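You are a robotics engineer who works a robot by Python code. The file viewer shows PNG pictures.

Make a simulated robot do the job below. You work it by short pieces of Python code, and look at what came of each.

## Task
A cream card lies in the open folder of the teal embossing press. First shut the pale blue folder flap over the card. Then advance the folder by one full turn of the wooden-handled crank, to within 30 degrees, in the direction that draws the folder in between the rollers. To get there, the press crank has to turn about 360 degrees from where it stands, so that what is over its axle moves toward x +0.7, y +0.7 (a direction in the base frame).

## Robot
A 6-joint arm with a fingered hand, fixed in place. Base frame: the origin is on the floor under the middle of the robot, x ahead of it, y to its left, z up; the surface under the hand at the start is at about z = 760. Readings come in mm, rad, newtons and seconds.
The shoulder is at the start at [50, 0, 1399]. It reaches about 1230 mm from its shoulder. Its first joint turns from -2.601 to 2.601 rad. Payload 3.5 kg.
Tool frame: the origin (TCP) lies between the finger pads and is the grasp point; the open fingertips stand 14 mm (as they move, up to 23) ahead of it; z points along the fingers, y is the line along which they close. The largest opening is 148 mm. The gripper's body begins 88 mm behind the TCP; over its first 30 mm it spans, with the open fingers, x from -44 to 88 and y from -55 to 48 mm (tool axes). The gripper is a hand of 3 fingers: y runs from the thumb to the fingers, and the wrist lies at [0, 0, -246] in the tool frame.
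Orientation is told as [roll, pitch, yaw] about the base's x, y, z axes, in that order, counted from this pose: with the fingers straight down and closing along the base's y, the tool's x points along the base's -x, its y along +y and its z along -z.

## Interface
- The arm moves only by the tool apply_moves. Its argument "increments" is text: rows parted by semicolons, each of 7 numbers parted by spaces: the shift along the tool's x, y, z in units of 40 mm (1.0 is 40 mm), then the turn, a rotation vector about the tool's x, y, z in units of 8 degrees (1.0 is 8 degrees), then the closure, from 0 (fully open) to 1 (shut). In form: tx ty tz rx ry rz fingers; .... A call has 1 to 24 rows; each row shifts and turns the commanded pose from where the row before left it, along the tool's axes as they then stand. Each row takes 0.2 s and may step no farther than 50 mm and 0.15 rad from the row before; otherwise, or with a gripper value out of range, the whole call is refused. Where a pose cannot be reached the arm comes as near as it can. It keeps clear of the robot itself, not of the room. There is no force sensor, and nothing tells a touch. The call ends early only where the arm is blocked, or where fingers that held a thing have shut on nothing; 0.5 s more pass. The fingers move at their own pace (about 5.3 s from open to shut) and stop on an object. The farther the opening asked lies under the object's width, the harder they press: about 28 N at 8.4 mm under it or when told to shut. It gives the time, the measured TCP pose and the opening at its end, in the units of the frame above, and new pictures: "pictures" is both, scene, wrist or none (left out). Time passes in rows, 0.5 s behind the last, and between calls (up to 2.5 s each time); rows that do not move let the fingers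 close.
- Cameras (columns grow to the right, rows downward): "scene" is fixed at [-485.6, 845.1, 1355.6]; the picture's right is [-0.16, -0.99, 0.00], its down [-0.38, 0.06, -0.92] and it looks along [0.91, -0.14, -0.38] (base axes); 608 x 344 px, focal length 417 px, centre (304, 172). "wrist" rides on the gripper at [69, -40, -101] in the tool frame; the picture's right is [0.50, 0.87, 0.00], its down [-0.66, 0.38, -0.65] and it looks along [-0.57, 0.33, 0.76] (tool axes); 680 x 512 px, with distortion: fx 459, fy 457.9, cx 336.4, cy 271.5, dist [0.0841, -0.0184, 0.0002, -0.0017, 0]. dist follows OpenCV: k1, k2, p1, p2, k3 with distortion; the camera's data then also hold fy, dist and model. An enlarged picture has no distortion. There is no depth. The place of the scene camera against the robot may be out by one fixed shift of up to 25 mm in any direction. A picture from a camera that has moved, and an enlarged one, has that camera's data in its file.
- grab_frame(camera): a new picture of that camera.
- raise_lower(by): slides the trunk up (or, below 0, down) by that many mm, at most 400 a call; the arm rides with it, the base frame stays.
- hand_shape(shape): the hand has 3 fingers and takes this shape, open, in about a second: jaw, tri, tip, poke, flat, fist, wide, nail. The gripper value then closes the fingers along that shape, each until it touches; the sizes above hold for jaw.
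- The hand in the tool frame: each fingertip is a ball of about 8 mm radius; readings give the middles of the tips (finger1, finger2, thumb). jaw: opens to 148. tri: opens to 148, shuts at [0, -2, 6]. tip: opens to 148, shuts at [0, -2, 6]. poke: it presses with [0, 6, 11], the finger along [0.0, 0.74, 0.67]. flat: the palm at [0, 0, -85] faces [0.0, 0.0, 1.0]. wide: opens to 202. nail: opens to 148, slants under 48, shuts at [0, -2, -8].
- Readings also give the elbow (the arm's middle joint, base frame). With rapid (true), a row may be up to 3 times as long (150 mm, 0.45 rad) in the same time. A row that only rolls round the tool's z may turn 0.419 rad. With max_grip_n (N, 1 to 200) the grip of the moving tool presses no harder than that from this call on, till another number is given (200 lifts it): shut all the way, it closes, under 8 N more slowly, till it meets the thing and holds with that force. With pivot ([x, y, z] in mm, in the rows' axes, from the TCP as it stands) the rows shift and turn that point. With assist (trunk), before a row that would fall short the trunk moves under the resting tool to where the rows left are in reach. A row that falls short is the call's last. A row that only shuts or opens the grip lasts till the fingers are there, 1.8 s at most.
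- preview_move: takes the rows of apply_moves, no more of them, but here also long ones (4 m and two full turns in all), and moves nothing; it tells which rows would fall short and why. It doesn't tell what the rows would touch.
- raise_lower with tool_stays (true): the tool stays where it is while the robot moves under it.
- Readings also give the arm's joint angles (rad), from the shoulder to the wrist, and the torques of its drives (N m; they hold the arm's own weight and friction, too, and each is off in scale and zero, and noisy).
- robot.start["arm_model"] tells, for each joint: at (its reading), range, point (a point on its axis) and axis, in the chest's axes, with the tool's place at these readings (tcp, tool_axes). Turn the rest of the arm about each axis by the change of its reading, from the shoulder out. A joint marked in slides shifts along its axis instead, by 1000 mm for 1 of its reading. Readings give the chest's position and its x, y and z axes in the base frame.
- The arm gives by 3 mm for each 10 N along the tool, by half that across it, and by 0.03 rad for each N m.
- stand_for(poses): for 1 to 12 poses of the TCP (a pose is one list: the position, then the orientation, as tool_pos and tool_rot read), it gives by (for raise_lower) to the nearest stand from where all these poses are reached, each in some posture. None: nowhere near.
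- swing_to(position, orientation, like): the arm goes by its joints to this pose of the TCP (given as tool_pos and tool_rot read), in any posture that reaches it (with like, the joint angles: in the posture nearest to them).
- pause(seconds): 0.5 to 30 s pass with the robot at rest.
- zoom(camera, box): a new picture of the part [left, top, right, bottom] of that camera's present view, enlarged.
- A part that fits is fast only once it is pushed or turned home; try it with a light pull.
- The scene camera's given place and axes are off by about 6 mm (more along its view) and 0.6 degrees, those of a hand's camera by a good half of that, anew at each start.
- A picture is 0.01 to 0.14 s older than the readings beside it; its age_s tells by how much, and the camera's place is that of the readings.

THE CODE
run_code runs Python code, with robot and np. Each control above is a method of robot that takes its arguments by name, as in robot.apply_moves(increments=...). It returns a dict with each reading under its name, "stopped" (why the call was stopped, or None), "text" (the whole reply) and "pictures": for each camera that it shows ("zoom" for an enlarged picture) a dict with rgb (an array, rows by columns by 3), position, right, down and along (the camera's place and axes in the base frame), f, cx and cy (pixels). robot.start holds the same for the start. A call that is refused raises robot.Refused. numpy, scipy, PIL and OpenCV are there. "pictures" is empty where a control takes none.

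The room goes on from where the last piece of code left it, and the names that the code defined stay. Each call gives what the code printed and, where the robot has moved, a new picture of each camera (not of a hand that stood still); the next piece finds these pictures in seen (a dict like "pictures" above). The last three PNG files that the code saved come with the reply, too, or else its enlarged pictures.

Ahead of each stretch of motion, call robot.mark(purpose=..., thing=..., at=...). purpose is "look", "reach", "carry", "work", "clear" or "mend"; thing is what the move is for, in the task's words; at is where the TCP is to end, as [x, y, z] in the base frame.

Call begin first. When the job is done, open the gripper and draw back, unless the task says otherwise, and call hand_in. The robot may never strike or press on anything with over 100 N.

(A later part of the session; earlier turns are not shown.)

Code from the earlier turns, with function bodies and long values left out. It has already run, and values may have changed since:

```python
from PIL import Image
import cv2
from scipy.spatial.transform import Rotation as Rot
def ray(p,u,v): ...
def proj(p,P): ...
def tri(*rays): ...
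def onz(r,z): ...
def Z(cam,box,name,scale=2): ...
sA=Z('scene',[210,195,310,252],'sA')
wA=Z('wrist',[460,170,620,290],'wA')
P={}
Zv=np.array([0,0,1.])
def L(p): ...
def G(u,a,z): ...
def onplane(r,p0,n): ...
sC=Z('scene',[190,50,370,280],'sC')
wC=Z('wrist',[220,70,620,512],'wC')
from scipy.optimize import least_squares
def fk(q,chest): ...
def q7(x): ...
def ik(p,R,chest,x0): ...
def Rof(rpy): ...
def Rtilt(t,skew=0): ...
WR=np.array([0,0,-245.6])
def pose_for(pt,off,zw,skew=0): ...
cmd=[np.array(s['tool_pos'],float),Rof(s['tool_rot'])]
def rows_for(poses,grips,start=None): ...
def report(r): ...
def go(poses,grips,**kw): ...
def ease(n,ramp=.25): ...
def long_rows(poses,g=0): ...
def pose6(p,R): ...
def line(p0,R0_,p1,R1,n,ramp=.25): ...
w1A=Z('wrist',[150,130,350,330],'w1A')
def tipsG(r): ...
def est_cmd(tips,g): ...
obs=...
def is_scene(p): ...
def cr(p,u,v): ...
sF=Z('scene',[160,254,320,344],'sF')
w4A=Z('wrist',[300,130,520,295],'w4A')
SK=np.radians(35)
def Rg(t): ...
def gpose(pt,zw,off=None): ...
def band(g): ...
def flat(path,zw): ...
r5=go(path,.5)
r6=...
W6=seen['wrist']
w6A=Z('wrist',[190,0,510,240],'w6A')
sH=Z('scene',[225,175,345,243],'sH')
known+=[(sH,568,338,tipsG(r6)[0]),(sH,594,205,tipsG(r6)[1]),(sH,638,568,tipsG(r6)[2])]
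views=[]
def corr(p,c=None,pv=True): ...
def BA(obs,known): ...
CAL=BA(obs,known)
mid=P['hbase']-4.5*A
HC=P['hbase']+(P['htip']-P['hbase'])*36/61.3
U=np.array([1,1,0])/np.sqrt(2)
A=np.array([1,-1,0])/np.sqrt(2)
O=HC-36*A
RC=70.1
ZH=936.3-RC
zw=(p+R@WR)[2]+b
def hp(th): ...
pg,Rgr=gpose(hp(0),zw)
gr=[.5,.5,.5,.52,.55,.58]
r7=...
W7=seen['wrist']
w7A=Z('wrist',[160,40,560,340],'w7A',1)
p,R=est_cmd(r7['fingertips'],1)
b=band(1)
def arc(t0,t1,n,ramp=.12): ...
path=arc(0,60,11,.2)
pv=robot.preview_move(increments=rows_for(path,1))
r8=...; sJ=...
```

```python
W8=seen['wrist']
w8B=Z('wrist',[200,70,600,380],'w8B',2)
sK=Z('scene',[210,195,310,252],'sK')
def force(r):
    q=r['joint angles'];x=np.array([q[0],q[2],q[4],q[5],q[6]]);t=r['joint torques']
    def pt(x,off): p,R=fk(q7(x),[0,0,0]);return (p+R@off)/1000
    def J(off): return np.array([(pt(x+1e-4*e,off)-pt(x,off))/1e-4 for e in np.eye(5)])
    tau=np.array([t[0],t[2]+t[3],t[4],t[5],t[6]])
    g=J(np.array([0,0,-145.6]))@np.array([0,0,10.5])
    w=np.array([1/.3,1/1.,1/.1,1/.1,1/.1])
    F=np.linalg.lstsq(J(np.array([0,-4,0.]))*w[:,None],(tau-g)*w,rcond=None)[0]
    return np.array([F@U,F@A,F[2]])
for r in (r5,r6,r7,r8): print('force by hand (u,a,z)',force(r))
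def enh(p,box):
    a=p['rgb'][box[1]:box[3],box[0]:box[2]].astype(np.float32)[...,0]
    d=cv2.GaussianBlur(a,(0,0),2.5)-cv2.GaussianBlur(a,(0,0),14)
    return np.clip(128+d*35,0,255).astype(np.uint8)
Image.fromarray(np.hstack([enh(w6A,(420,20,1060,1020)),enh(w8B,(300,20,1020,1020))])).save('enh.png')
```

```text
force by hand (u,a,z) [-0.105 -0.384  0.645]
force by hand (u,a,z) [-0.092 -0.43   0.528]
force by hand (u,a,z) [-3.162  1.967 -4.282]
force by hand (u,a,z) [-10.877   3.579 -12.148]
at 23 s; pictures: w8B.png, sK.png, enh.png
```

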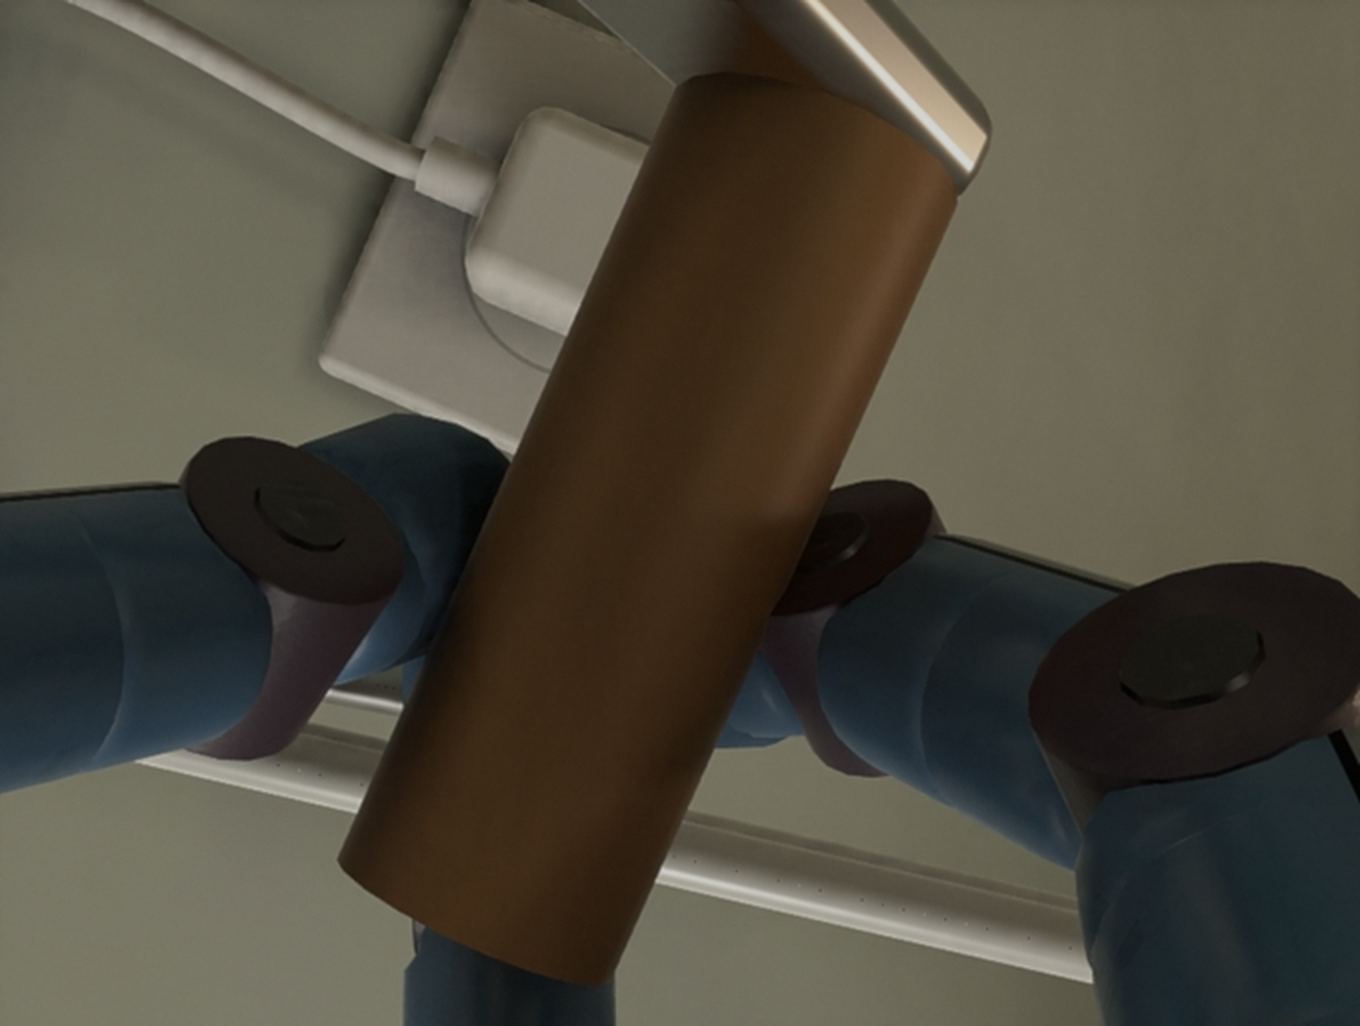

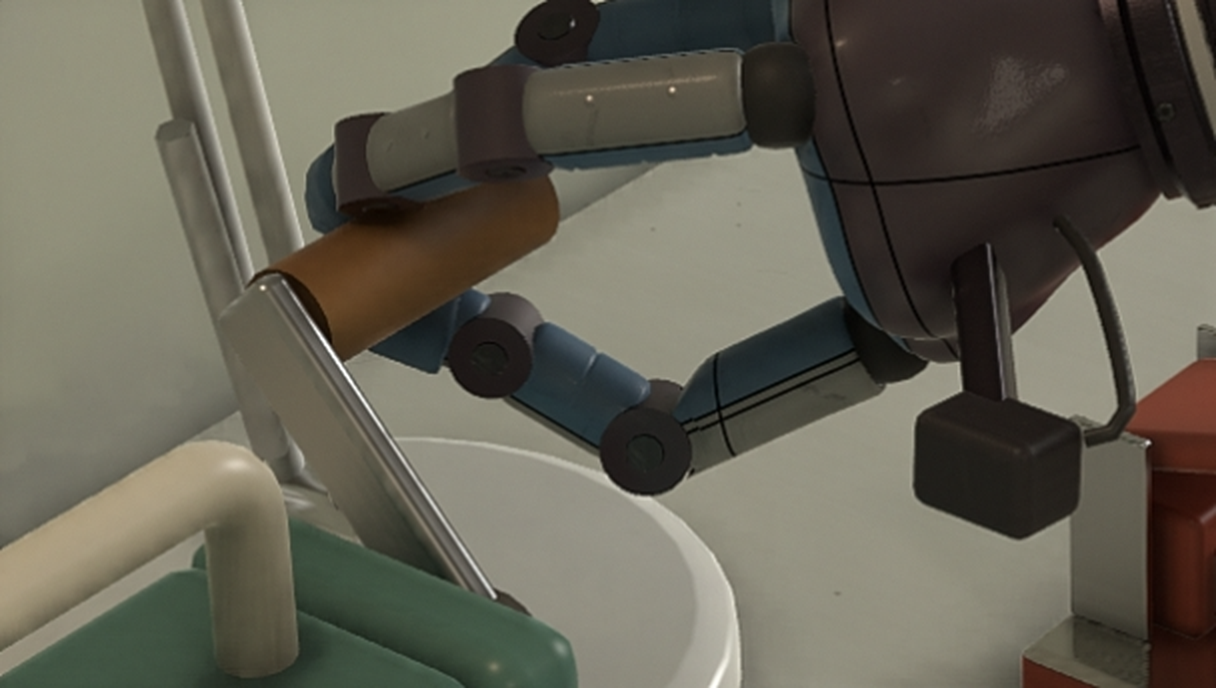

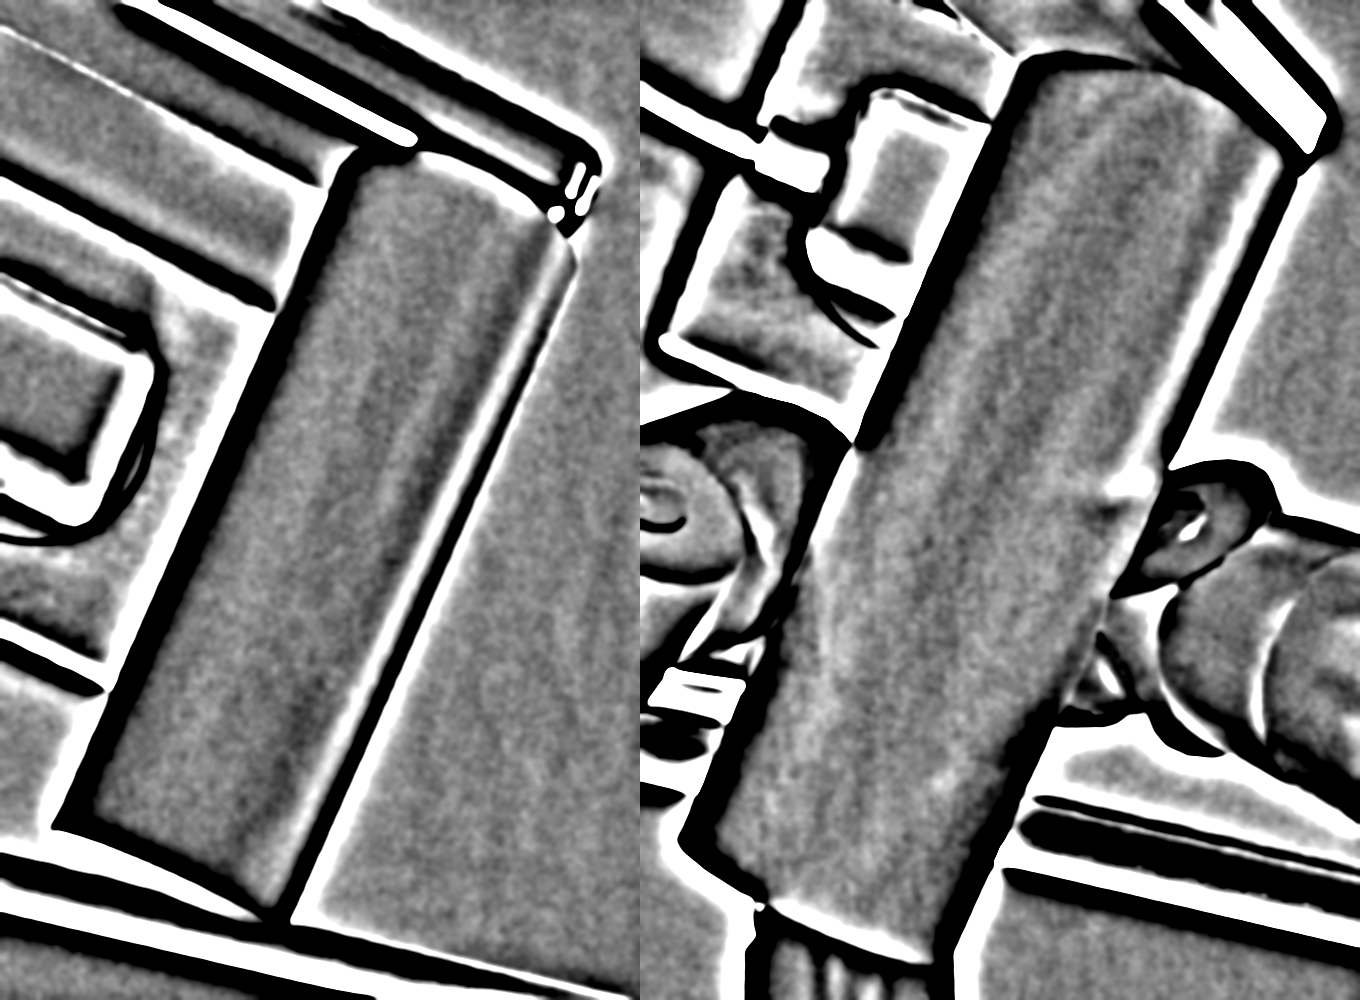

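```python
hb,e1=tri(cr(w8B,818,142),cr(sK,305,320));ht,e2=tri(cr(w8B,476,921),cr(sK,523,187))
print(L(hb),e1,L(ht),e2)
h=L((hb+ht)/2);th8=np.degrees(np.arctan2(h[0],h[2]-ZH));print('angle',th8,'radius',np.hypot(h[0],h[2]-ZH))
R8=Rof(r8['tool_rot']);print('in tool',R8.T@(hb-r8['tool_pos']),R8.T@(ht-r8['tool_pos']))
def unwrap(p,hb,ht):
    ang=np.radians(np.arange(-90,151,.5));aa=np.linspace(0,1,300)
    n=-U[None]*np.cos(ang)[:,None]+Zv[None]*np.sin(ang)[:,None]
    X=hb+(ht-hb)*aa[None,:,None]+10.8*n[:,None,:]
    uv=proj(corr(p),X.reshape(-1,3)).reshape(len(ang),len(aa),2).astype(np.float32)
    a=np.log(cv2.remap(cv2.GaussianBlur(p['rgb'][...,0].astype(np.float32),(0,0),1),uv[...,0],uv[...,1],cv2.INTER_LINEAR)+1)
    v=corr(p)['position']-X;m=((v*n[:,None,:]).sum(2)/np.linalg.norm(v,axis=2)>.25).astype(np.float32)
    def bl(sx,sy): return cv2.GaussianBlur(a*m,(0,0),sigmaX=sx,sigmaY=sy)/(cv2.GaussianBlur(m,(0,0),sigmaX=sx,sigmaY=sy)+1e-6)
    return np.clip(128+(bl(4,1.5)-bl(4,12))*m*5000,0,255).astype(np.uint8)
ims=[unwrap(w6A,P['hbase'],P['htip']),unwrap(w7A,P['hbase'],P['htip']),unwrap(w8B,hb,ht)]
ims2=[unwrap(wA,P['hbase'],P['htip']),unwrap(sA,P['hbase'],P['htip']),unwrap(sK,hb,ht)]
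Image.fromarray(np.vstack([np.hstack(ims),np.hstack(ims2)])).save('unwrap.png')
```

```text
[ 47.223   1.864 916.031] [0.4, 0.4] [ 49.333  62.586 916.205] [0.4, 0.4]
angle 44.04330329919213 radius 69.44479866135545
in tool [38.396  3.682  5.268] [-12.582   4.757 -27.773]
at 23 s; pictures: unwrap.png
```

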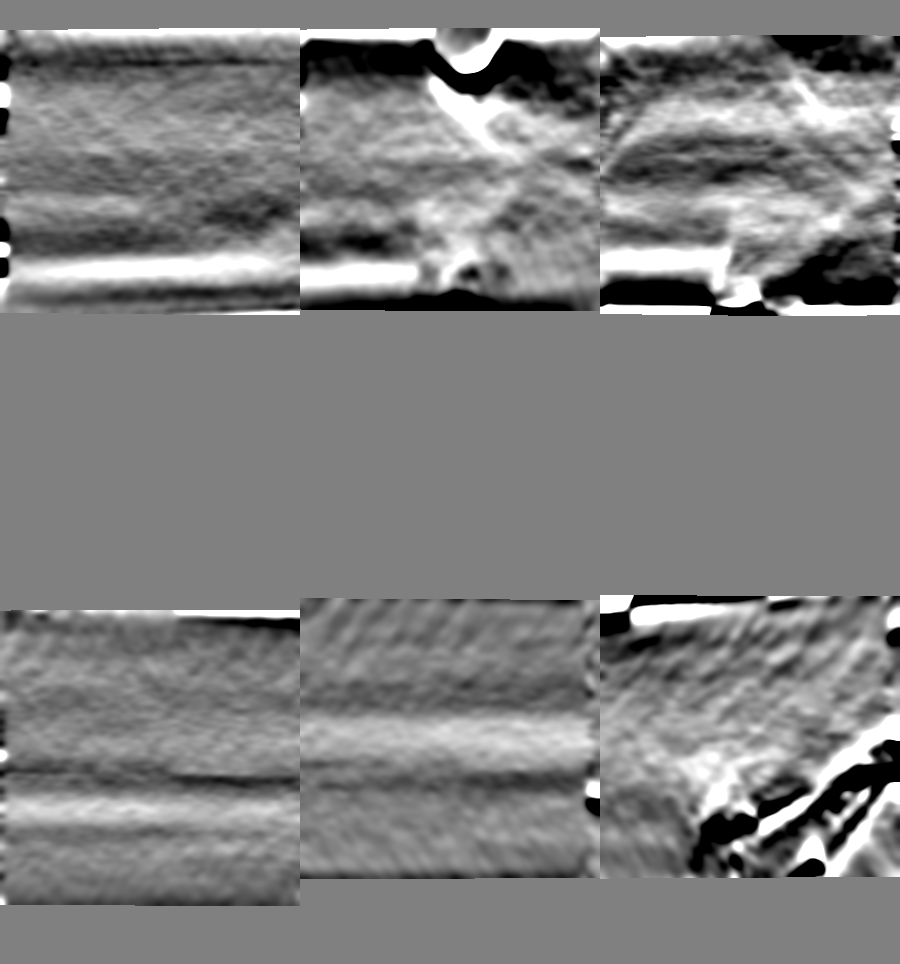

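```python
def intool(r,p,u,v):
    o,d=cr(p,u,v);R=Rof(r['tool_rot']);return R.T@(o-r['tool_pos']),R.T@d
ex=np.array([-np.sin(SK),0,np.cos(SK)]);ax=np.array([-np.cos(SK),0,-np.sin(SK)]);ey=np.array([0,1.,0])
def eya(p): return np.array([p@ex,p[1],p@ax])
X_=np.array([1.,0,0]);n1=np.array([.5,-.866,0])
for nm,r,p_,pts in [('now',r8,W8,[(281,227),(132,238)]),('pinch',r7,W7,[(240,197),(88,230)]),('open',r6,W6,[(145,160)])]:
    print(nm,'thumb',[eya(onplane(intool(r,p_,*q),9.5*X_,X_)-9.5*X_) for q in pts],eya(np.array(r['fingertips'][2])))
print('f1 pinch',[eya(onplane(intool(r7,W7,*q),(9.5-d)*n1,n1)-9.5*n1) for q,d in [((444,215),6.5),((564,254),4)]],eya(np.array(r7['fingertips'][0])))
print('f1 now',[eya(onplane(intool(r8,W8,*q),(9.5-d)*n1,n1)-9.5*n1) for q,d in [((443,232),10.5),((555,275),6.5)]],eya(np.array(r8['fingertips'][0])))
print('handle',eya(R8.T@(hb-r8['tool_pos'])),eya(R8.T@(ht-r8['tool_pos'])))
print('folder corner before',L(onz(cr(sF,716,233),826)),'now',L(onz(cr(sJ,513,432),826)))
p,R=est_cmd(r8['fingertips'],1);print(p,cmd[0])
```

```text
now thumb [array([-17.496, -21.301,  12.251]), array([-33.65 , -45.042,  23.562])] [-0.713 -5.3    0.377]
pinch thumb [array([-11.975, -30.668,   8.385]), array([-33.4  , -50.857,  23.387])] [  4.104 -20.4    -2.507]
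open thumb [array([-11.777, -51.111,   8.247])] [  4.915 -45.5    -3.441]
f1 pinch [array([-22.128,  19.816, -10.535]), array([-53.71 ,  25.932,  -7.457])] [-1.475 11.4   -3.85 ]
f1 now [array([-20.916,  21.768,  -5.745]), array([-53.158,  26.29 ,  -2.496])] [ 1.024 13.8    1.114]
handle [-17.707   3.682 -34.474] [-15.534   4.757  26.236]
folder corner before [-49.157 -50.589 826.   ] now [-43.346 -49.867 826.   ]
[356.764 848.516 906.013] [356.825 848.436 906.425]
at 23 s; pictures: scene, wrist
```

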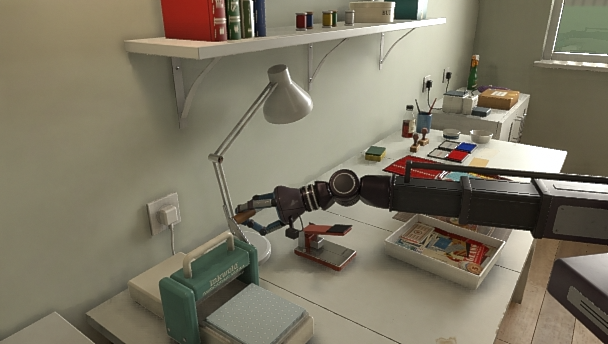

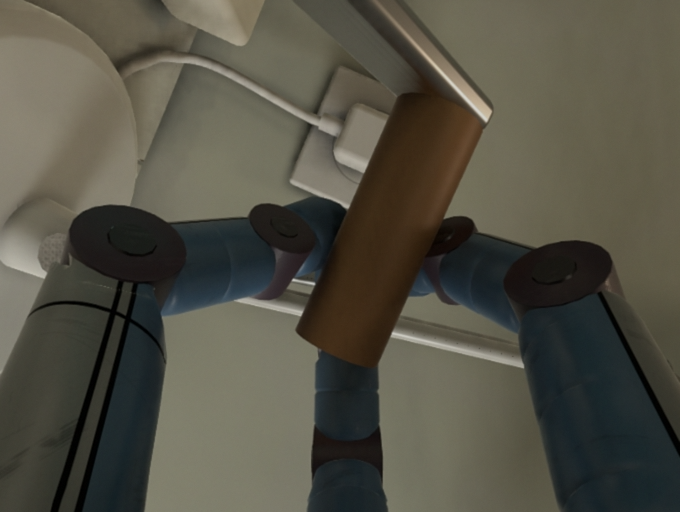

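```python
cmd[0],cmd[1]=p,R
zw=976.0
def cpose(th,e,y,a=0): return gpose(hp(th),zw,e*ex+y*ey+a*ax)
o0=eya(R.T@(hp(44)-p));print(o0)
o1=np.array([-18.5,2.5,1.])
path=[cpose(44+(77.6-44)*k,*(o0+(o1-o0)*k)) for k in ease(6,.25)]
pv=robot.preview_move(increments=rows_for(path,1));print(pv['text'])
if 'every row' in pv['text']:
    robot.mark(purpose='work',thing='wooden-handled crank',at=[float(v) for v in pg])
    r9=go(path,1);F=force(r9);print('F',F)
    if r9['stopped'] is None and 'out of reach' not in r9['text'] and np.linalg.norm(F)<25:
        r10=robot.raise_lower(by=-30);cmd[0][2]-=30;zw-=30;report(r10);print('F',force(r10))
    sL=Z('scene',[190,190,350,280],'sL')
```

```text
[-12.672   6.618  -2.768]
every row is in reach
fingertips at the last pose, as now bent (base frame): [[378.0, 874.0, 881.0], [376.0, 869.0, 871.0], [369.0, 866.0, 864.0]]
time_s: 24.5
tool_pos: [372.7, 868.2, 870.5]
tool_rot: [1.095, 0.312, -0.248]
finger_gap: 12.0
shape: jaw
fingertips: [[-2.8, 10.8, 0.5], [-4.6, -0.1, 1.1], [0.2, -7.0, 2.2]]
joint angles: [-1.134, 0.0, 0.138, 0.138, 0.609, -0.559, -0.342]
joint torques: [0.3, -0.01, -2.86, -3.06, 0.16, 0.03, -0.01]
elbow: [309.1, 558.6, 975.8]
joints allow a turn about the tool's z of: [3.316, -2.618]
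trunk travel left (down, up): [-491.0, 479.0]
chest position: [0.3, 0.2, 975.8]
chest axes: [[1.0, 0.0001, 0.0], [-0.0001, 1.0, -0.0003], [0.0, 0.0003, 1.0]]
stopped None | L [ 83.461  36.118 870.5  ] | err [ 1.241 -0.34   1.176] [0.164 0.158 0.11 ]
tips L [[90.9, 38.1, 878.6], [86.4, 39.2, 868.5], [81.2, 34.7, 863.7]]
F [-2.663  1.493 -1.988]
time_s: 25.7
tool_pos: [372.6, 869.8, 838.1]
tool_rot: [1.093, 0.31, -0.247]
finger_gap: 14.8
shape: jaw
fingertips: [[4.5, 6.5, 2.3], [-3.7, 1.0, 0.5], [-0.3, -8.8, 1.9]]
joint angles: [-1.134, 0.0, 0.138, 0.138, 0.607, -0.562, -0.34]
joint torques: [-0.68, 0.01, -3.31, -3.58, 0.57, 0.82, -0.04]
elbow: [310.5, 556.6, 949.4]
trunk travel left (down, up): [-461.0, 509.0]
chest position: [0.1, 1.3, 946.7]
chest axes: [[1.0, 0.0002, -0.0002], [-0.0002, 1.0, -0.0007], [0.0002, 0.0007, 1.0]]
stopped None | L [ 84.522  34.916 838.1  ] | err [ 1.141  1.26  -1.224] [ 0.296  0.154 -0.017]
tips L [[87.4, 29.9, 844.0], [87.2, 37.7, 837.6], [81.3, 34.1, 829.7]]
F [-3.317  0.803  3.367]
at 26 s; pictures: scene, wrist, sL.png
```

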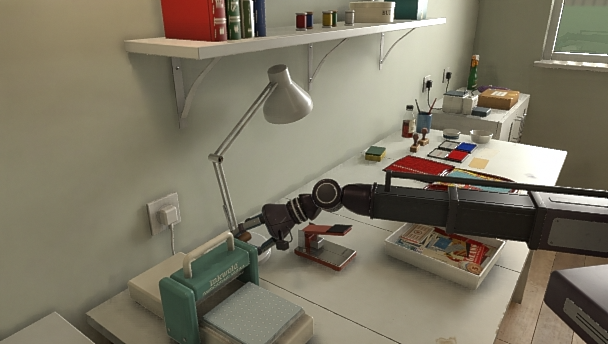

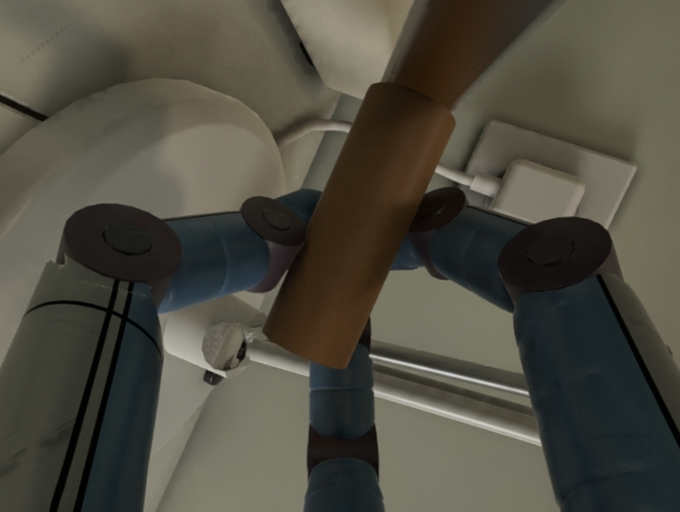

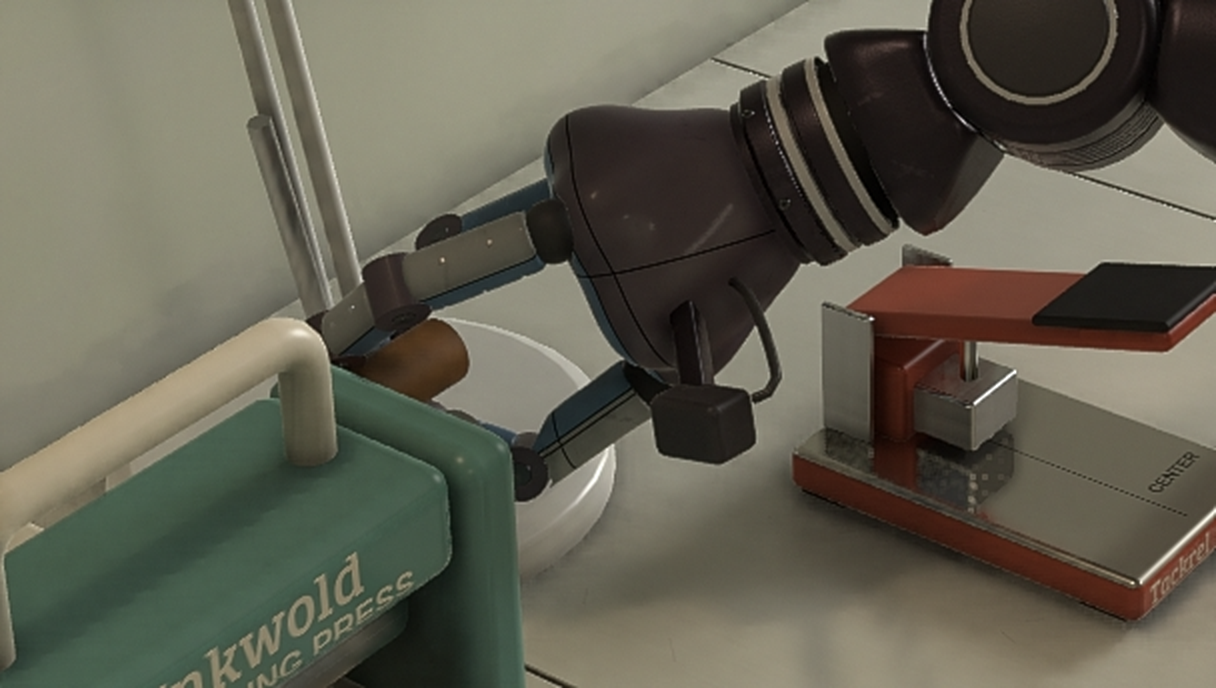

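```python
W10=seen['wrist']
def hangle(p_,base,tip):
    def f(t):
        out=[]
        for q,a in ((base,0),(tip,61.3)):
            if q is None: continue
            o,d=cr(p_,*q);out.append(np.cross(hp(t[0])+(a-36)*A-o,d))
        return np.concatenate(out)
    return f
ht,e2=tri(cr(W10,305,349),cr(sL,450,351));h=L(ht);print(h,e2,np.degrees(np.arctan2(h[0],h[2]-ZH)),np.hypot(h[0],h[2]-ZH))
print('nest',eya(Rof(r10['tool_rot']).T@(ht-r10['tool_pos'])))
for z in (762,772):
    print('lamp rim',z,[L(onz(cr(W10,*q),z)).round().tolist() for q in [(278,150),(245,103),(160,77),(70,105),(5,150)]])
print('seam/table',L(tri(cr(W10,47,118),cr(wA,91,325))[0]))
p,R=est_cmd(r10['fingertips'],1);print(p,cmd[0]);cmd[0],cmd[1]=p,R
b=band(1);print((p+R@WR)[2]+b,zw)
zw=(p+R@WR)[2]+b+.3
o0=eya(R.T@(hp(103)-p));print(o0)
o1=np.array([-20,-1.5,1.])
ths=103+(270-103)*ease(24,.1)
path=[cpose(t,*(o0+(o1-o0)*min(1,(t-103)/40))) for t in ths]
pts={'tip':[0,0,3],'thD':[0,-23,-20],'thM':[0,-46,-42],'f2D':[-20,11,-16],'cam':[69,-40,-101],'body':[0,0,-105],'neck':[0,0,-180],'wrist':WR}
for t,(p_,R_) in list(zip(ths,path))[3::2]: print(round(t),{k:L(p_+R_@np.array(v)).round().astype(int).tolist() for k,v in pts.items()})
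print(robot.preview_move(increments=rows_for(path,1))['text'])
print(L(P['ear']),L(P['pad_near']),L(P['pad_far']))
```

```text
[ 65.074  61.393 844.794] [0.2, 0.2] 108.20865810237966 68.5045486201834
nest [-20.09   -4.803  26.408]
lamp rim 762 [[183.0, 1.0, 762.0], [138.0, -4.0, 762.0], [89.0, 10.0, 762.0], [64.0, 31.0, 762.0], [53.0, 48.0, 762.0]]
lamp rim 772 [[162.0, 5.0, 772.0], [122.0, 0.0, 772.0], [77.0, 13.0, 772.0], [55.0, 32.0, 772.0], [45.0, 47.0, 772.0]]
seam/table [ 60.803  36.817 760.735]
[371.777 867.742 839.256] [371.459 868.54  839.324]
band up -4.0 3.5
945.761865690766 946.0
[-17.949   1.951   0.216]
125 {'tip': [74, 34, 812], 'thD': [44, 47, 807], 'thM': [16, 59, 802], 'f2D': [78, 61, 823], 'cam': [-47, 37, 864], 'body': [7, 96, 870], 'neck': [-39, 139, 911], 'wrist': [-80, 176, 946]}
140 {'tip': [61, 33, 797], 'thD': [31, 47, 795], 'thM': [2, 59, 793], 'f2D': [66, 61, 807], 'cam': [-53, 36, 861], 'body': [1, 95, 862], 'neck': [-41, 138, 907], 'wrist': [-78, 176, 946]}
156 {'tip': [44, 33, 786], 'thD': [14, 46, 786], 'thM': [-15, 59, 786], 'f2D': [50, 61, 796], 'cam': [-64, 36, 859], 'body': [-11, 95, 855], 'neck': [-48, 138, 904], 'wrist': [-81, 176, 946]}
171 {'tip': [25, 33, 779], 'thD': [-5, 46, 782], 'thM': [-34, 59, 783], 'f2D': [32, 61, 789], 'cam': [-79, 36, 859], 'body': [-26, 95, 852], 'neck': [-61, 138, 902], 'wrist': [-92, 176, 946]}
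186 {'tip': [6, 33, 779], 'thD': [-24, 46, 781], 'thM': [-53, 59, 783], 'f2D': [13, 61, 789], 'cam': [-98, 36, 858], 'body': [-44, 95, 852], 'neck': [-80, 138, 902], 'wrist': [-110, 176, 946]}
202 {'tip': [-11, 33, 784], 'thD': [-41, 46, 785], 'thM': [-70, 59, 786], 'f2D': [-5, 61, 794], 'cam': [-119, 36, 859], 'body': [-65, 95, 855], 'neck': [-102, 138, 903], 'wrist': [-135, 176, 946]}
217 {'tip': [-26, 33, 795], 'thD': [-56, 46, 793], 'thM': [-85, 59, 791], 'f2D': [-21, 61, 805], 'cam': [-140, 36, 861], 'body': [-86, 95, 861], 'neck': [-127, 138, 906], 'wrist': [-163, 176, 946]}
233 {'tip': [-38, 33, 810], 'thD': [-67, 46, 805], 'thM': [-96, 59, 800], 'f2D': [-34, 61, 821], 'cam': [-158, 36, 864], 'body': [-104, 95, 869], 'neck': [-150, 138, 910], 'wrist': [-189, 176, 946]}
248 {'tip': [-46, 33, 828], 'thD': [-75, 46, 820], 'thM': [-103, 59, 812], 'f2D': [-43, 61, 840], 'cam': [-171, 36, 868], 'body': [-118, 95, 879], 'neck': [-168, 138, 915], 'wrist': [-212, 176, 946]}
264 {'tip': [-49, 33, 849], 'thD': [-77, 46, 838], 'thM': [-104, 59, 826], 'f2D': [-48, 61, 861], 'cam': [-178, 36, 873], 'body': [-127, 95, 891], 'neck': [-181, 138, 920], 'wrist': [-228, 176, 946]}
270 {'tip': [-49, 33, 858], 'thD': [-76, 46, 845], 'thM': [-102, 59, 832], 'f2D': [-48, 61, 870], 'cam': [-179, 36, 876], 'body': [-129, 95, 896], 'neck': [-184, 138, 923], 'wrist': [-233, 176, 946]}
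every row is in reach
fingertips at the last pose, as now bent (base frame): [[275.0, 779.0, 866.0], [280.0, 773.0, 859.0], [274.0, 773.0, 851.0]]
[  5.088 177.07  826.138] [-122.943  177.339  854.998] [-120.832  219.045  855.123]
at 26 s; pictures: scene, wrist
```

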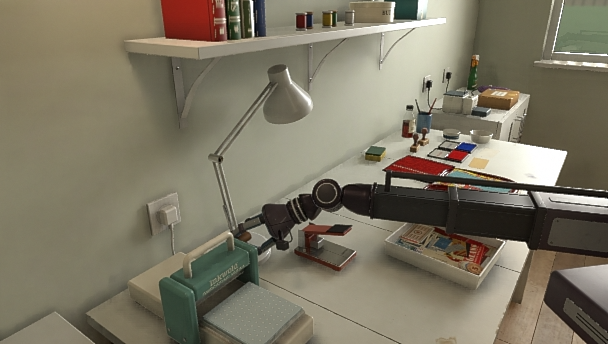

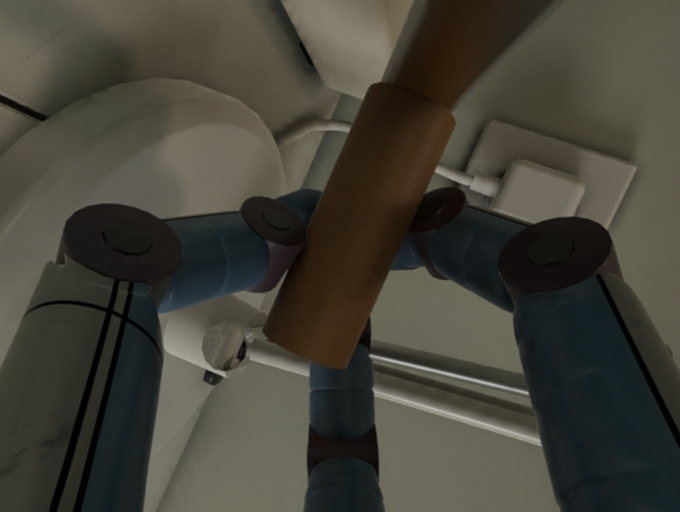

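```python
robot.mark(purpose='work',thing='wooden-handled crank',at=[float(v) for v in pg])
r11=go(path,1);print('F',force(r11))
sM=Z('scene',[190,190,350,280],'sM')
w11=Z('wrist',[160,40,600,400],'w11')
```

```text
time_s: 27.0
tool_pos: [364.3, 863.2, 818.5]
tool_rot: [0.984, 0.369, -0.288]
finger_gap: 7.3
shape: jaw
fingertips: [[3.1, 5.4, 4.8], [-5.6, -2.3, 3.7], [0.0, -9.8, 2.4]]
joint angles: [-1.134, 0.0, 0.141, 0.141, 0.557, -0.653, -0.23]
joint torques: [-0.31, 0.01, -2.4, -2.6, 0.26, 0.41, 0.04]
elbow: [312.2, 563.2, 946.6]
joints allow a turn about the tool's z of: [3.142, -2.793]
trunk travel left (down, up): [-462.0, 508.0]
chest position: [-0.0, 1.1, 946.7]
chest axes: [[1.0, 0.0001, 0.0], [-0.0001, 1.0, -0.0004], [0.0, 0.0004, 1.0]]
stopped in row 4: the held thing left the tool; the commanded pose is now the measured one
stopped stopped in row 4: the held thing left the tool; the commanded pose is now the measured one | L [ 73.986  33.714 818.5  ] | err [ 87.77   89.589 -40.386] [10.959 -0.05   7.65 ]
tips L [[79.1, 28.4, 821.3], [77.4, 36.2, 812.8], [69.3, 32.3, 809.6]]
F [-2.226  0.841  0.129]
at 27 s; pictures: scene, wrist, sM.png, w11.png
```

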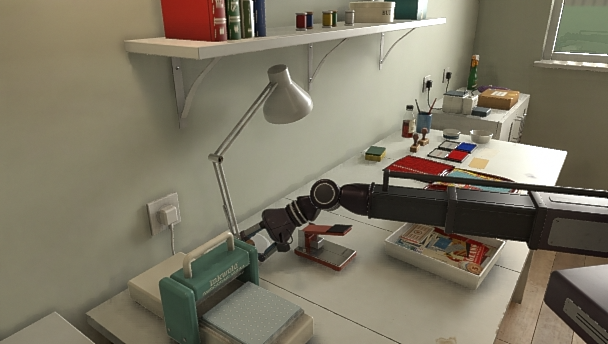

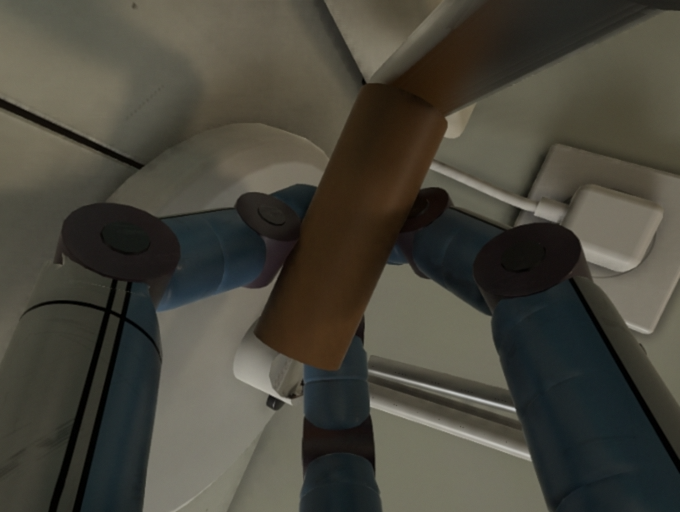

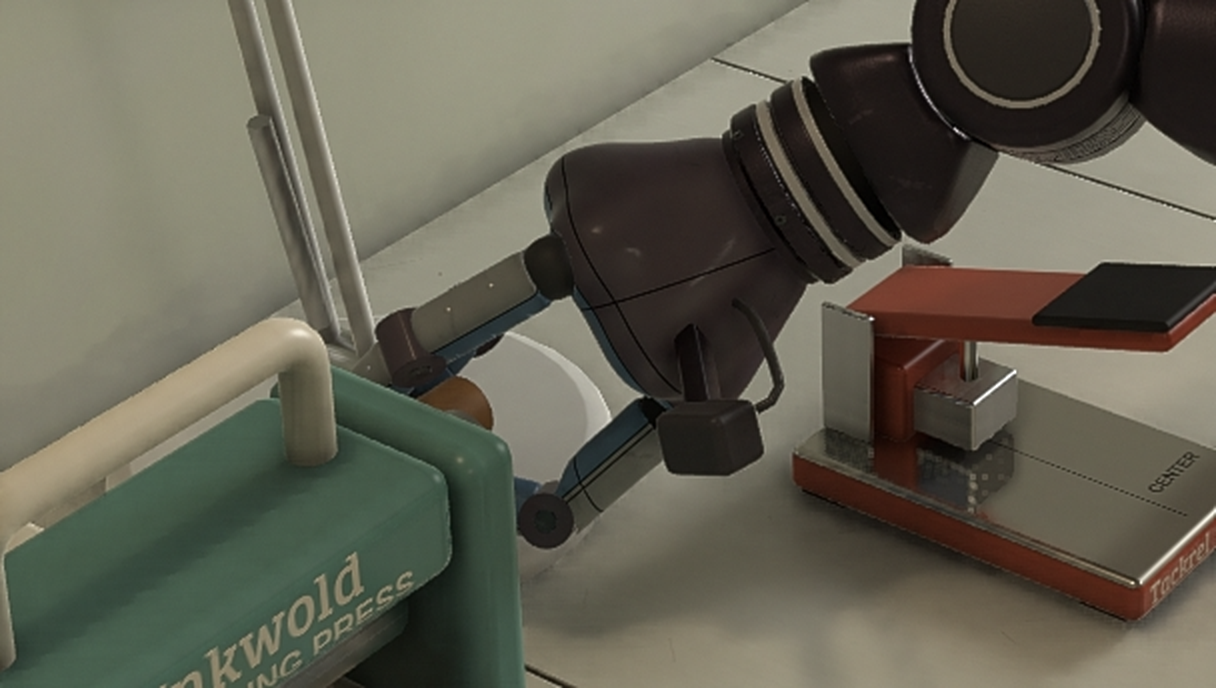

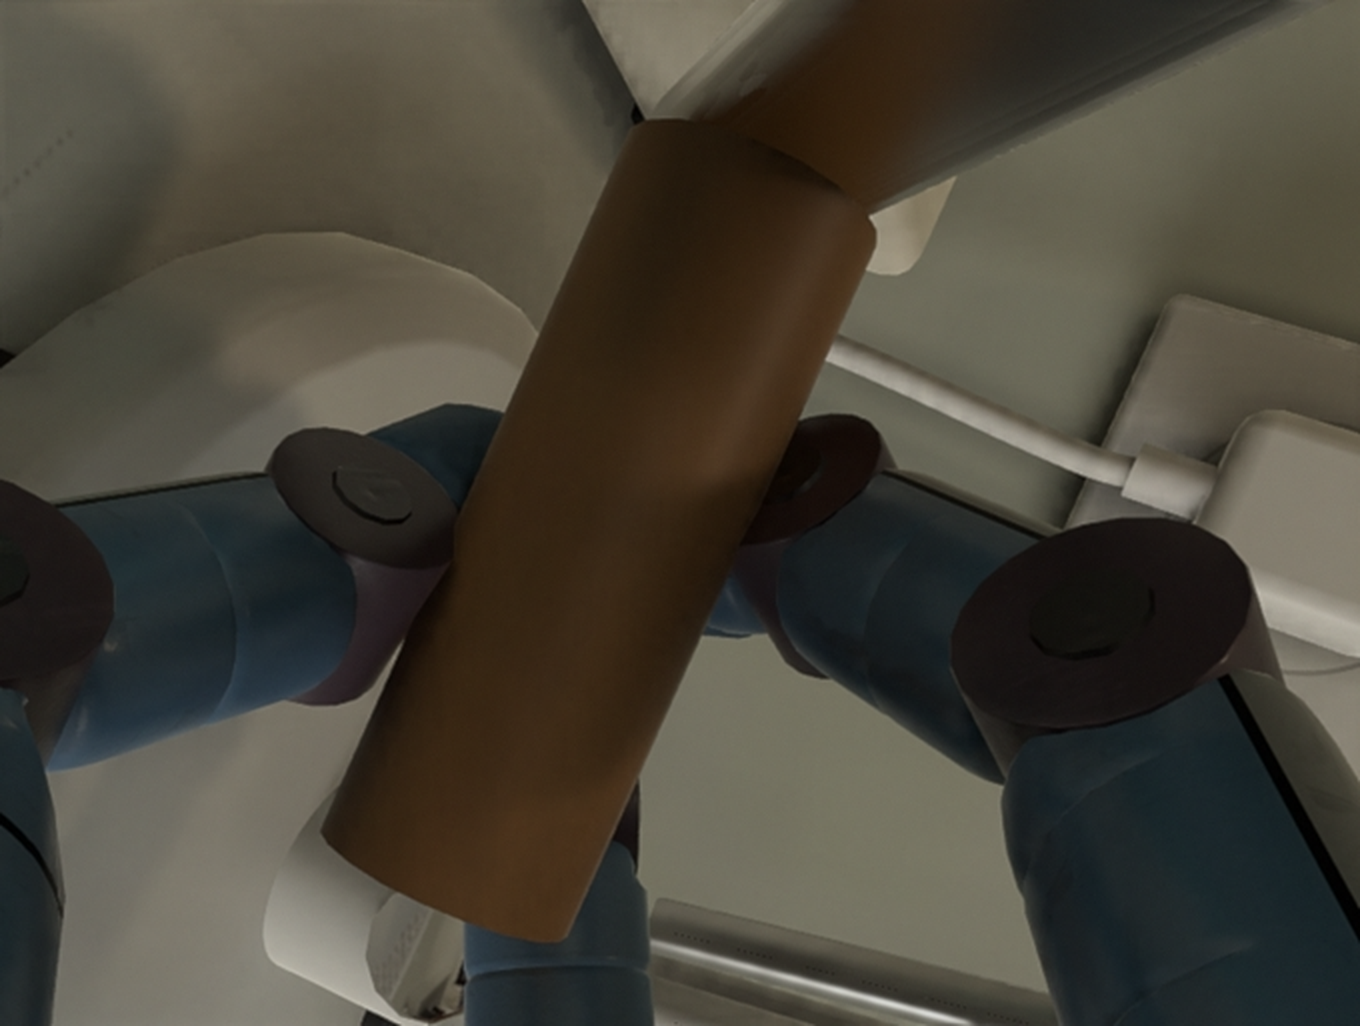

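```python
p,R=est_cmd(r11['fingertips'],1);cmd[0],cmd[1]=p,R;print(p,(p+R@WR)[2],zw)
t0=least_squares(hangle(w11,(755,185),(446,886)),[120.]).x[0]
o0=eya(R.T@(hp(t0)-p));print(t0,o0)
o1=np.array([-20.5,-3.5,1.])
ths=t0+(270-t0)*ease(22,.1)
path=[cpose(t,*(o0+(o1-o0)*min(1,(t-t0)/30))) for t in ths]
pv=robot.preview_move(increments=rows_for(path,1));print(pv['text'])
if 'every row' in pv['text'] and abs(t0-125)<10:
    robot.mark(purpose='work',thing='wooden-handled crank',at=[float(v) for v in pg])
    r12=go(path,1);print('F',force(r12))
    sN=Z('scene',[200,190,400,303],'sN')
    w12=Z('wrist',[160,40,600,400],'w12')
```

```text
[365.128 863.743 819.89 ] 946.5702643216634 946.0618656907659
123.79705897216907 [-17.586  -4.824   2.077]
every row is in reach
fingertips at the last pose, as now bent (base frame): [[277.0, 781.0, 865.0], [282.0, 777.0, 856.0], [275.0, 775.0, 851.0]]
time_s: 31.9
tool_pos: [277.3, 774.1, 860.5]
tool_rot: [1.206, 0.242, -0.222]
finger_gap: 7.3
shape: jaw
fingertips: [[-0.8, 4.8, 3.0], [-5.0, -2.7, 3.9], [0.2, -11.2, 2.8]]
joint angles: [-1.225, 0.0, 0.07, 0.07, 0.524, -0.412, -0.302]
joint torques: [-0.74, -0.02, -0.49, -0.97, 0.27, 1.23, 0.0]
elbow: [211.7, 450.1, 949.3]
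joints allow a turn about the tool's z of: [3.316, -2.618]
trunk travel left (down, up): [-462.0, 508.0]
chest position: [-0.0, 1.1, 946.7]
chest axes: [[1.0, 0.0001, 0.0], [-0.0001, 1.0, -0.0004], [0.0, 0.0004, 1.0]]
stopped None | L [-50.535  35.199 860.5  ] | err [-0.201 -0.482 -0.168] [-0.129 -0.166 -0.178]
tips L [[-45.9, 34.1, 863.6], [-46.2, 37.1, 855.5], [-53.3, 33.4, 849.4]]
F [-0.889 -0.316  2.614]
at 32 s; pictures: scene, wrist, sN.png, w12.png
```

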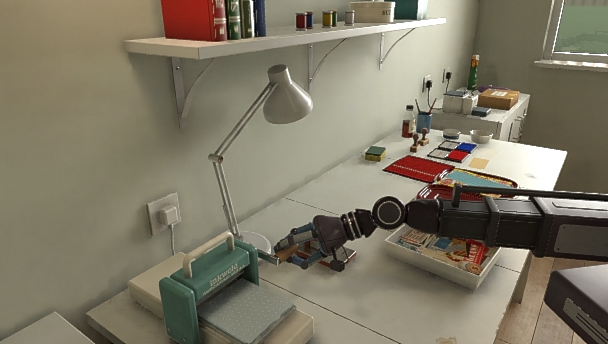

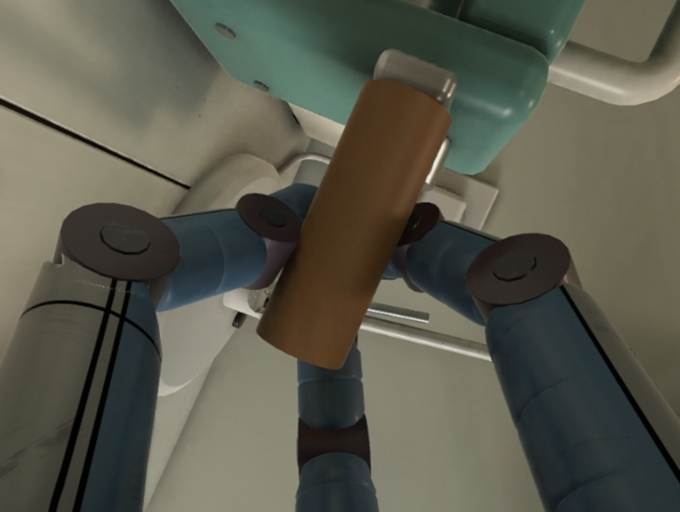

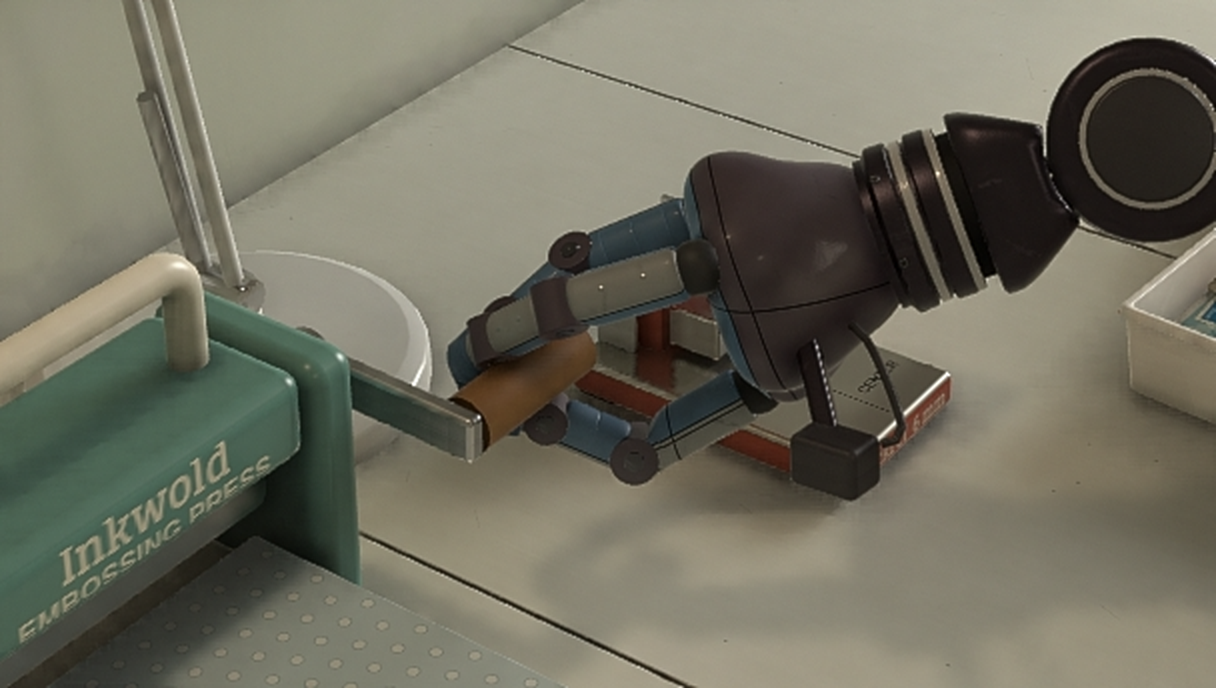

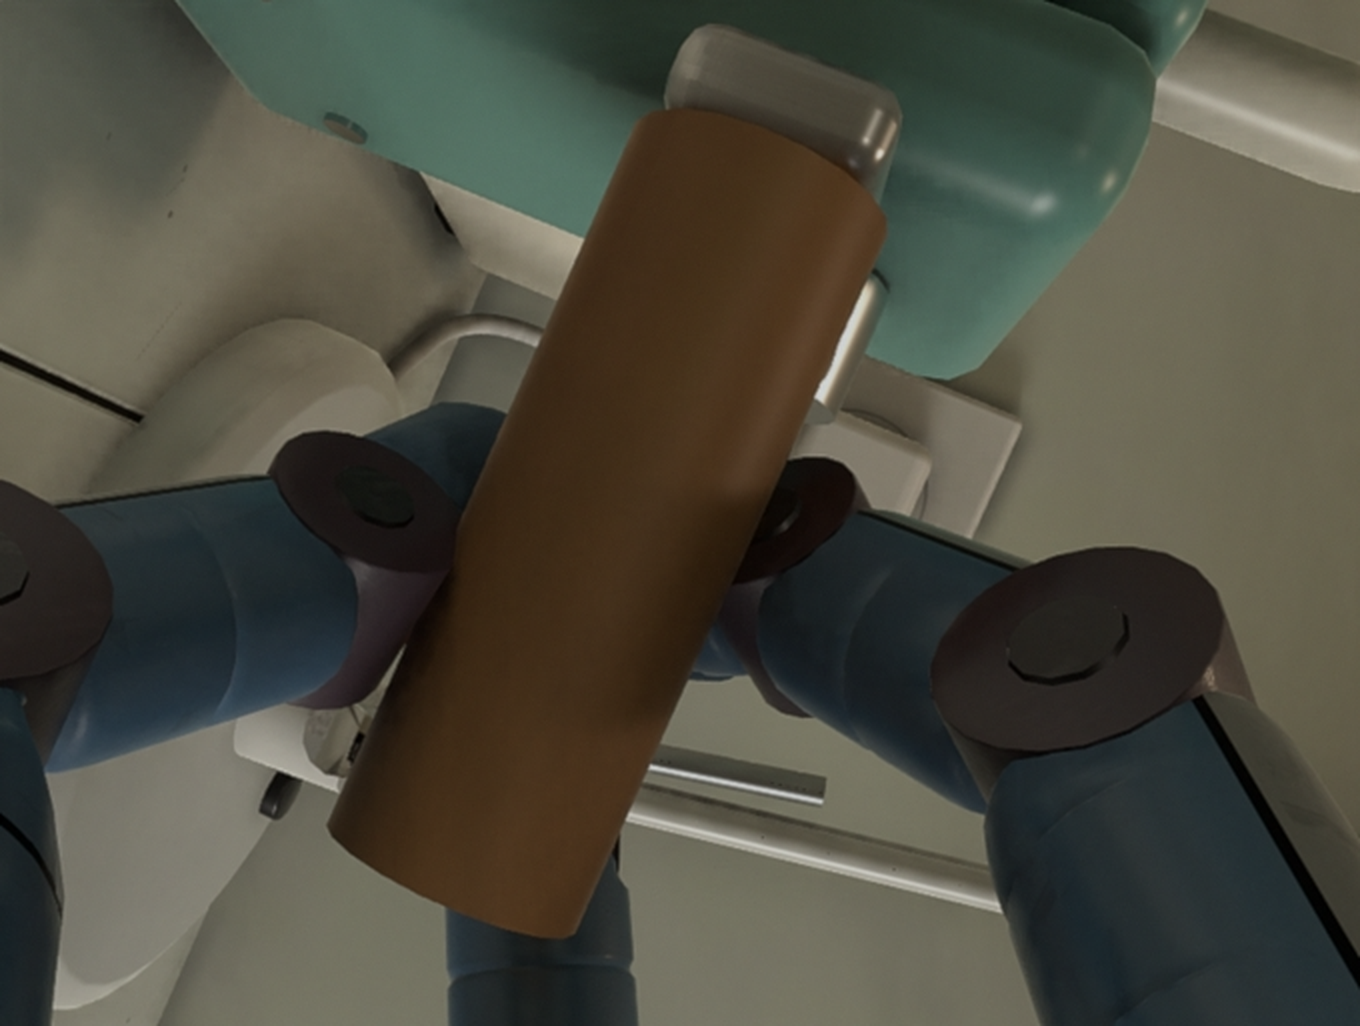

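```python
p,R=est_cmd(r12['fingertips'],1);cmd[0],cmd[1]=p,R;print(p,(p+R@WR)[2],zw)
hb,e1=tri(cr(w12,763,176),cr(sN,470,424));h=L(hb);t0=np.degrees(np.arctan2(h[0],h[2]-ZH))%360;print(h,e1,t0,np.hypot(h[0],h[2]-ZH))
o0=eya(R.T@(hp(t0)-p));print(o0)
n=18
ths=t0+(360-t0)*ease(n,.3)
gaps=np.minimum(44.5,6+5.5*np.arange(1,n+1))
kn=[t0,283,296,309,325,342,360]
de=np.interp(ths,kn,[o0[0]-5,-15,-7,0,7.5,12.9,16.3]);dy=np.interp(ths,kn,[o0[1]+11,12.5,17,18.3,16.7,12.9,7.8])
da=np.interp(ths,[t0,310],[o0[2],-2])
path=[cpose(t,5+e_,-(8+g/2)+y_,a_) for t,e_,y_,g,a_ in zip(ths,de,dy,gaps,da)]
gr=list(1-np.maximum(gaps,13)/148)
for t,g,(p_,R_) in zip(ths,gaps,path): print(round(t),g,L(p_).round(1),L(p_+R_@[0,-(8+g/2),6]).round(1))
pv=robot.preview_move(increments=rows_for(path,gr));print(pv['text'])
if 'every row' in pv['text'] and abs(t0-270)<6:
    robot.mark(purpose='work',thing='wooden-handled crank',at=[float(v) for v in path[-1][0]])
    r13=go(path,gr);print('F',force(r13))
    sO=Z('scene',[210,195,310,252],'sO')
    w13=Z('wrist',[160,0,560,300],'w13',1)
```

```text
[278.074 774.93  860.584] 945.9667470310302 946.0618656907659
[-70.078   0.241 864.086] [0.6, 0.6] 268.27177472790555 70.10955086123799
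[-20.199  -5.601   0.839]
269 11.5 [-48.8  35.2 864.2] [-49.9  31.8 849.7]
271 17.0 [-49.4  35.3 869.5] [-51.1  31.9 852.3]
274 22.5 [-51.1  35.6 876.2] [-53.2  32.1 856.4]
279 28.0 [-53.6  35.9 884.1] [-55.7  32.5 861.7]
285 33.5 [-56.2  36.3 893.3] [-58.   32.9 868.1]
292 39.0 [-58.2  36.8 903.5] [-59.2  33.4 875.5]
300 44.5 [-58.8  37.3 913.5] [-58.8  33.9 882.9]
307 44.5 [-58.4  37.8 920.8] [-57.3  34.3 890.2]
314 44.5 [-56.6  38.  928.1] [-54.4  34.6 897.5]
321 44.5 [-53.8  38.  934.8] [-50.6  34.6 904.3]
329 44.5 [-49.7  38.  940.8] [-45.6  34.6 910.4]
336 44.5 [-44.6  38.  946.2] [-39.6  34.6 915.9]
343 44.5 [-38.8  38.  950.6] [-33.2  34.6 920.4]
349 44.5 [-33.1  38.  953.7] [-27.   34.6 923.7]
354 44.5 [-28.5  38.  955.7] [-22.2  34.6 925.7]
357 44.5 [-25.2  38.  956.8] [-18.7  34.6 926.8]
359 44.5 [-23.2  38.  957.3] [-16.6  34.6 927.4]
360 44.5 [-22.5  38.  957.5] [-15.9  34.6 927.6]
every row is in reach
fingertips at the last pose, as now bent (base frame): [[300.0, 794.0, 963.0], [305.0, 795.0, 955.0], [300.0, 795.0, 947.0]]
time_s: 35.9
tool_pos: [297.5, 792.4, 958.0]
tool_rot: [1.616, -0.034, -0.176]
finger_gap: 45.1
shape: jaw
fingertips: [[25.9, 15.4, 6.1], [-25.4, 15.3, 6.1], [-0.4, -29.9, 7.0]]
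joint angles: [-1.213, 0.0, 0.073, 0.073, 1.81, -0.19, -1.84]
joint torques: [1.13, 0.01, 1.69, 1.68, 0.25, -0.07, -0.02]
elbow: [222.1, 457.9, 947.1]
joints allow a turn about the tool's z of: [4.712, -1.222]
trunk travel left (down, up): [-462.0, 508.0]
chest position: [-0.1, 0.8, 946.7]
chest axes: [[1.0, 0.0, 0.0001], [0.0, 1.0, -0.0001], [-0.0001, 0.0001, 1.0]]
stopped None | L [-23.312  36.542 958.   ] | err [-1.575  0.487  0.498] [ 0.083 -0.037 -0.081]
tips L [[-34.0, 11.8, 972.8], [-4.7, 53.8, 974.4], [-15.7, 32.9, 928.5]]
F [1.978 0.359 2.249]
at 36 s; pictures: scene, wrist, sO.png, w13.png
```

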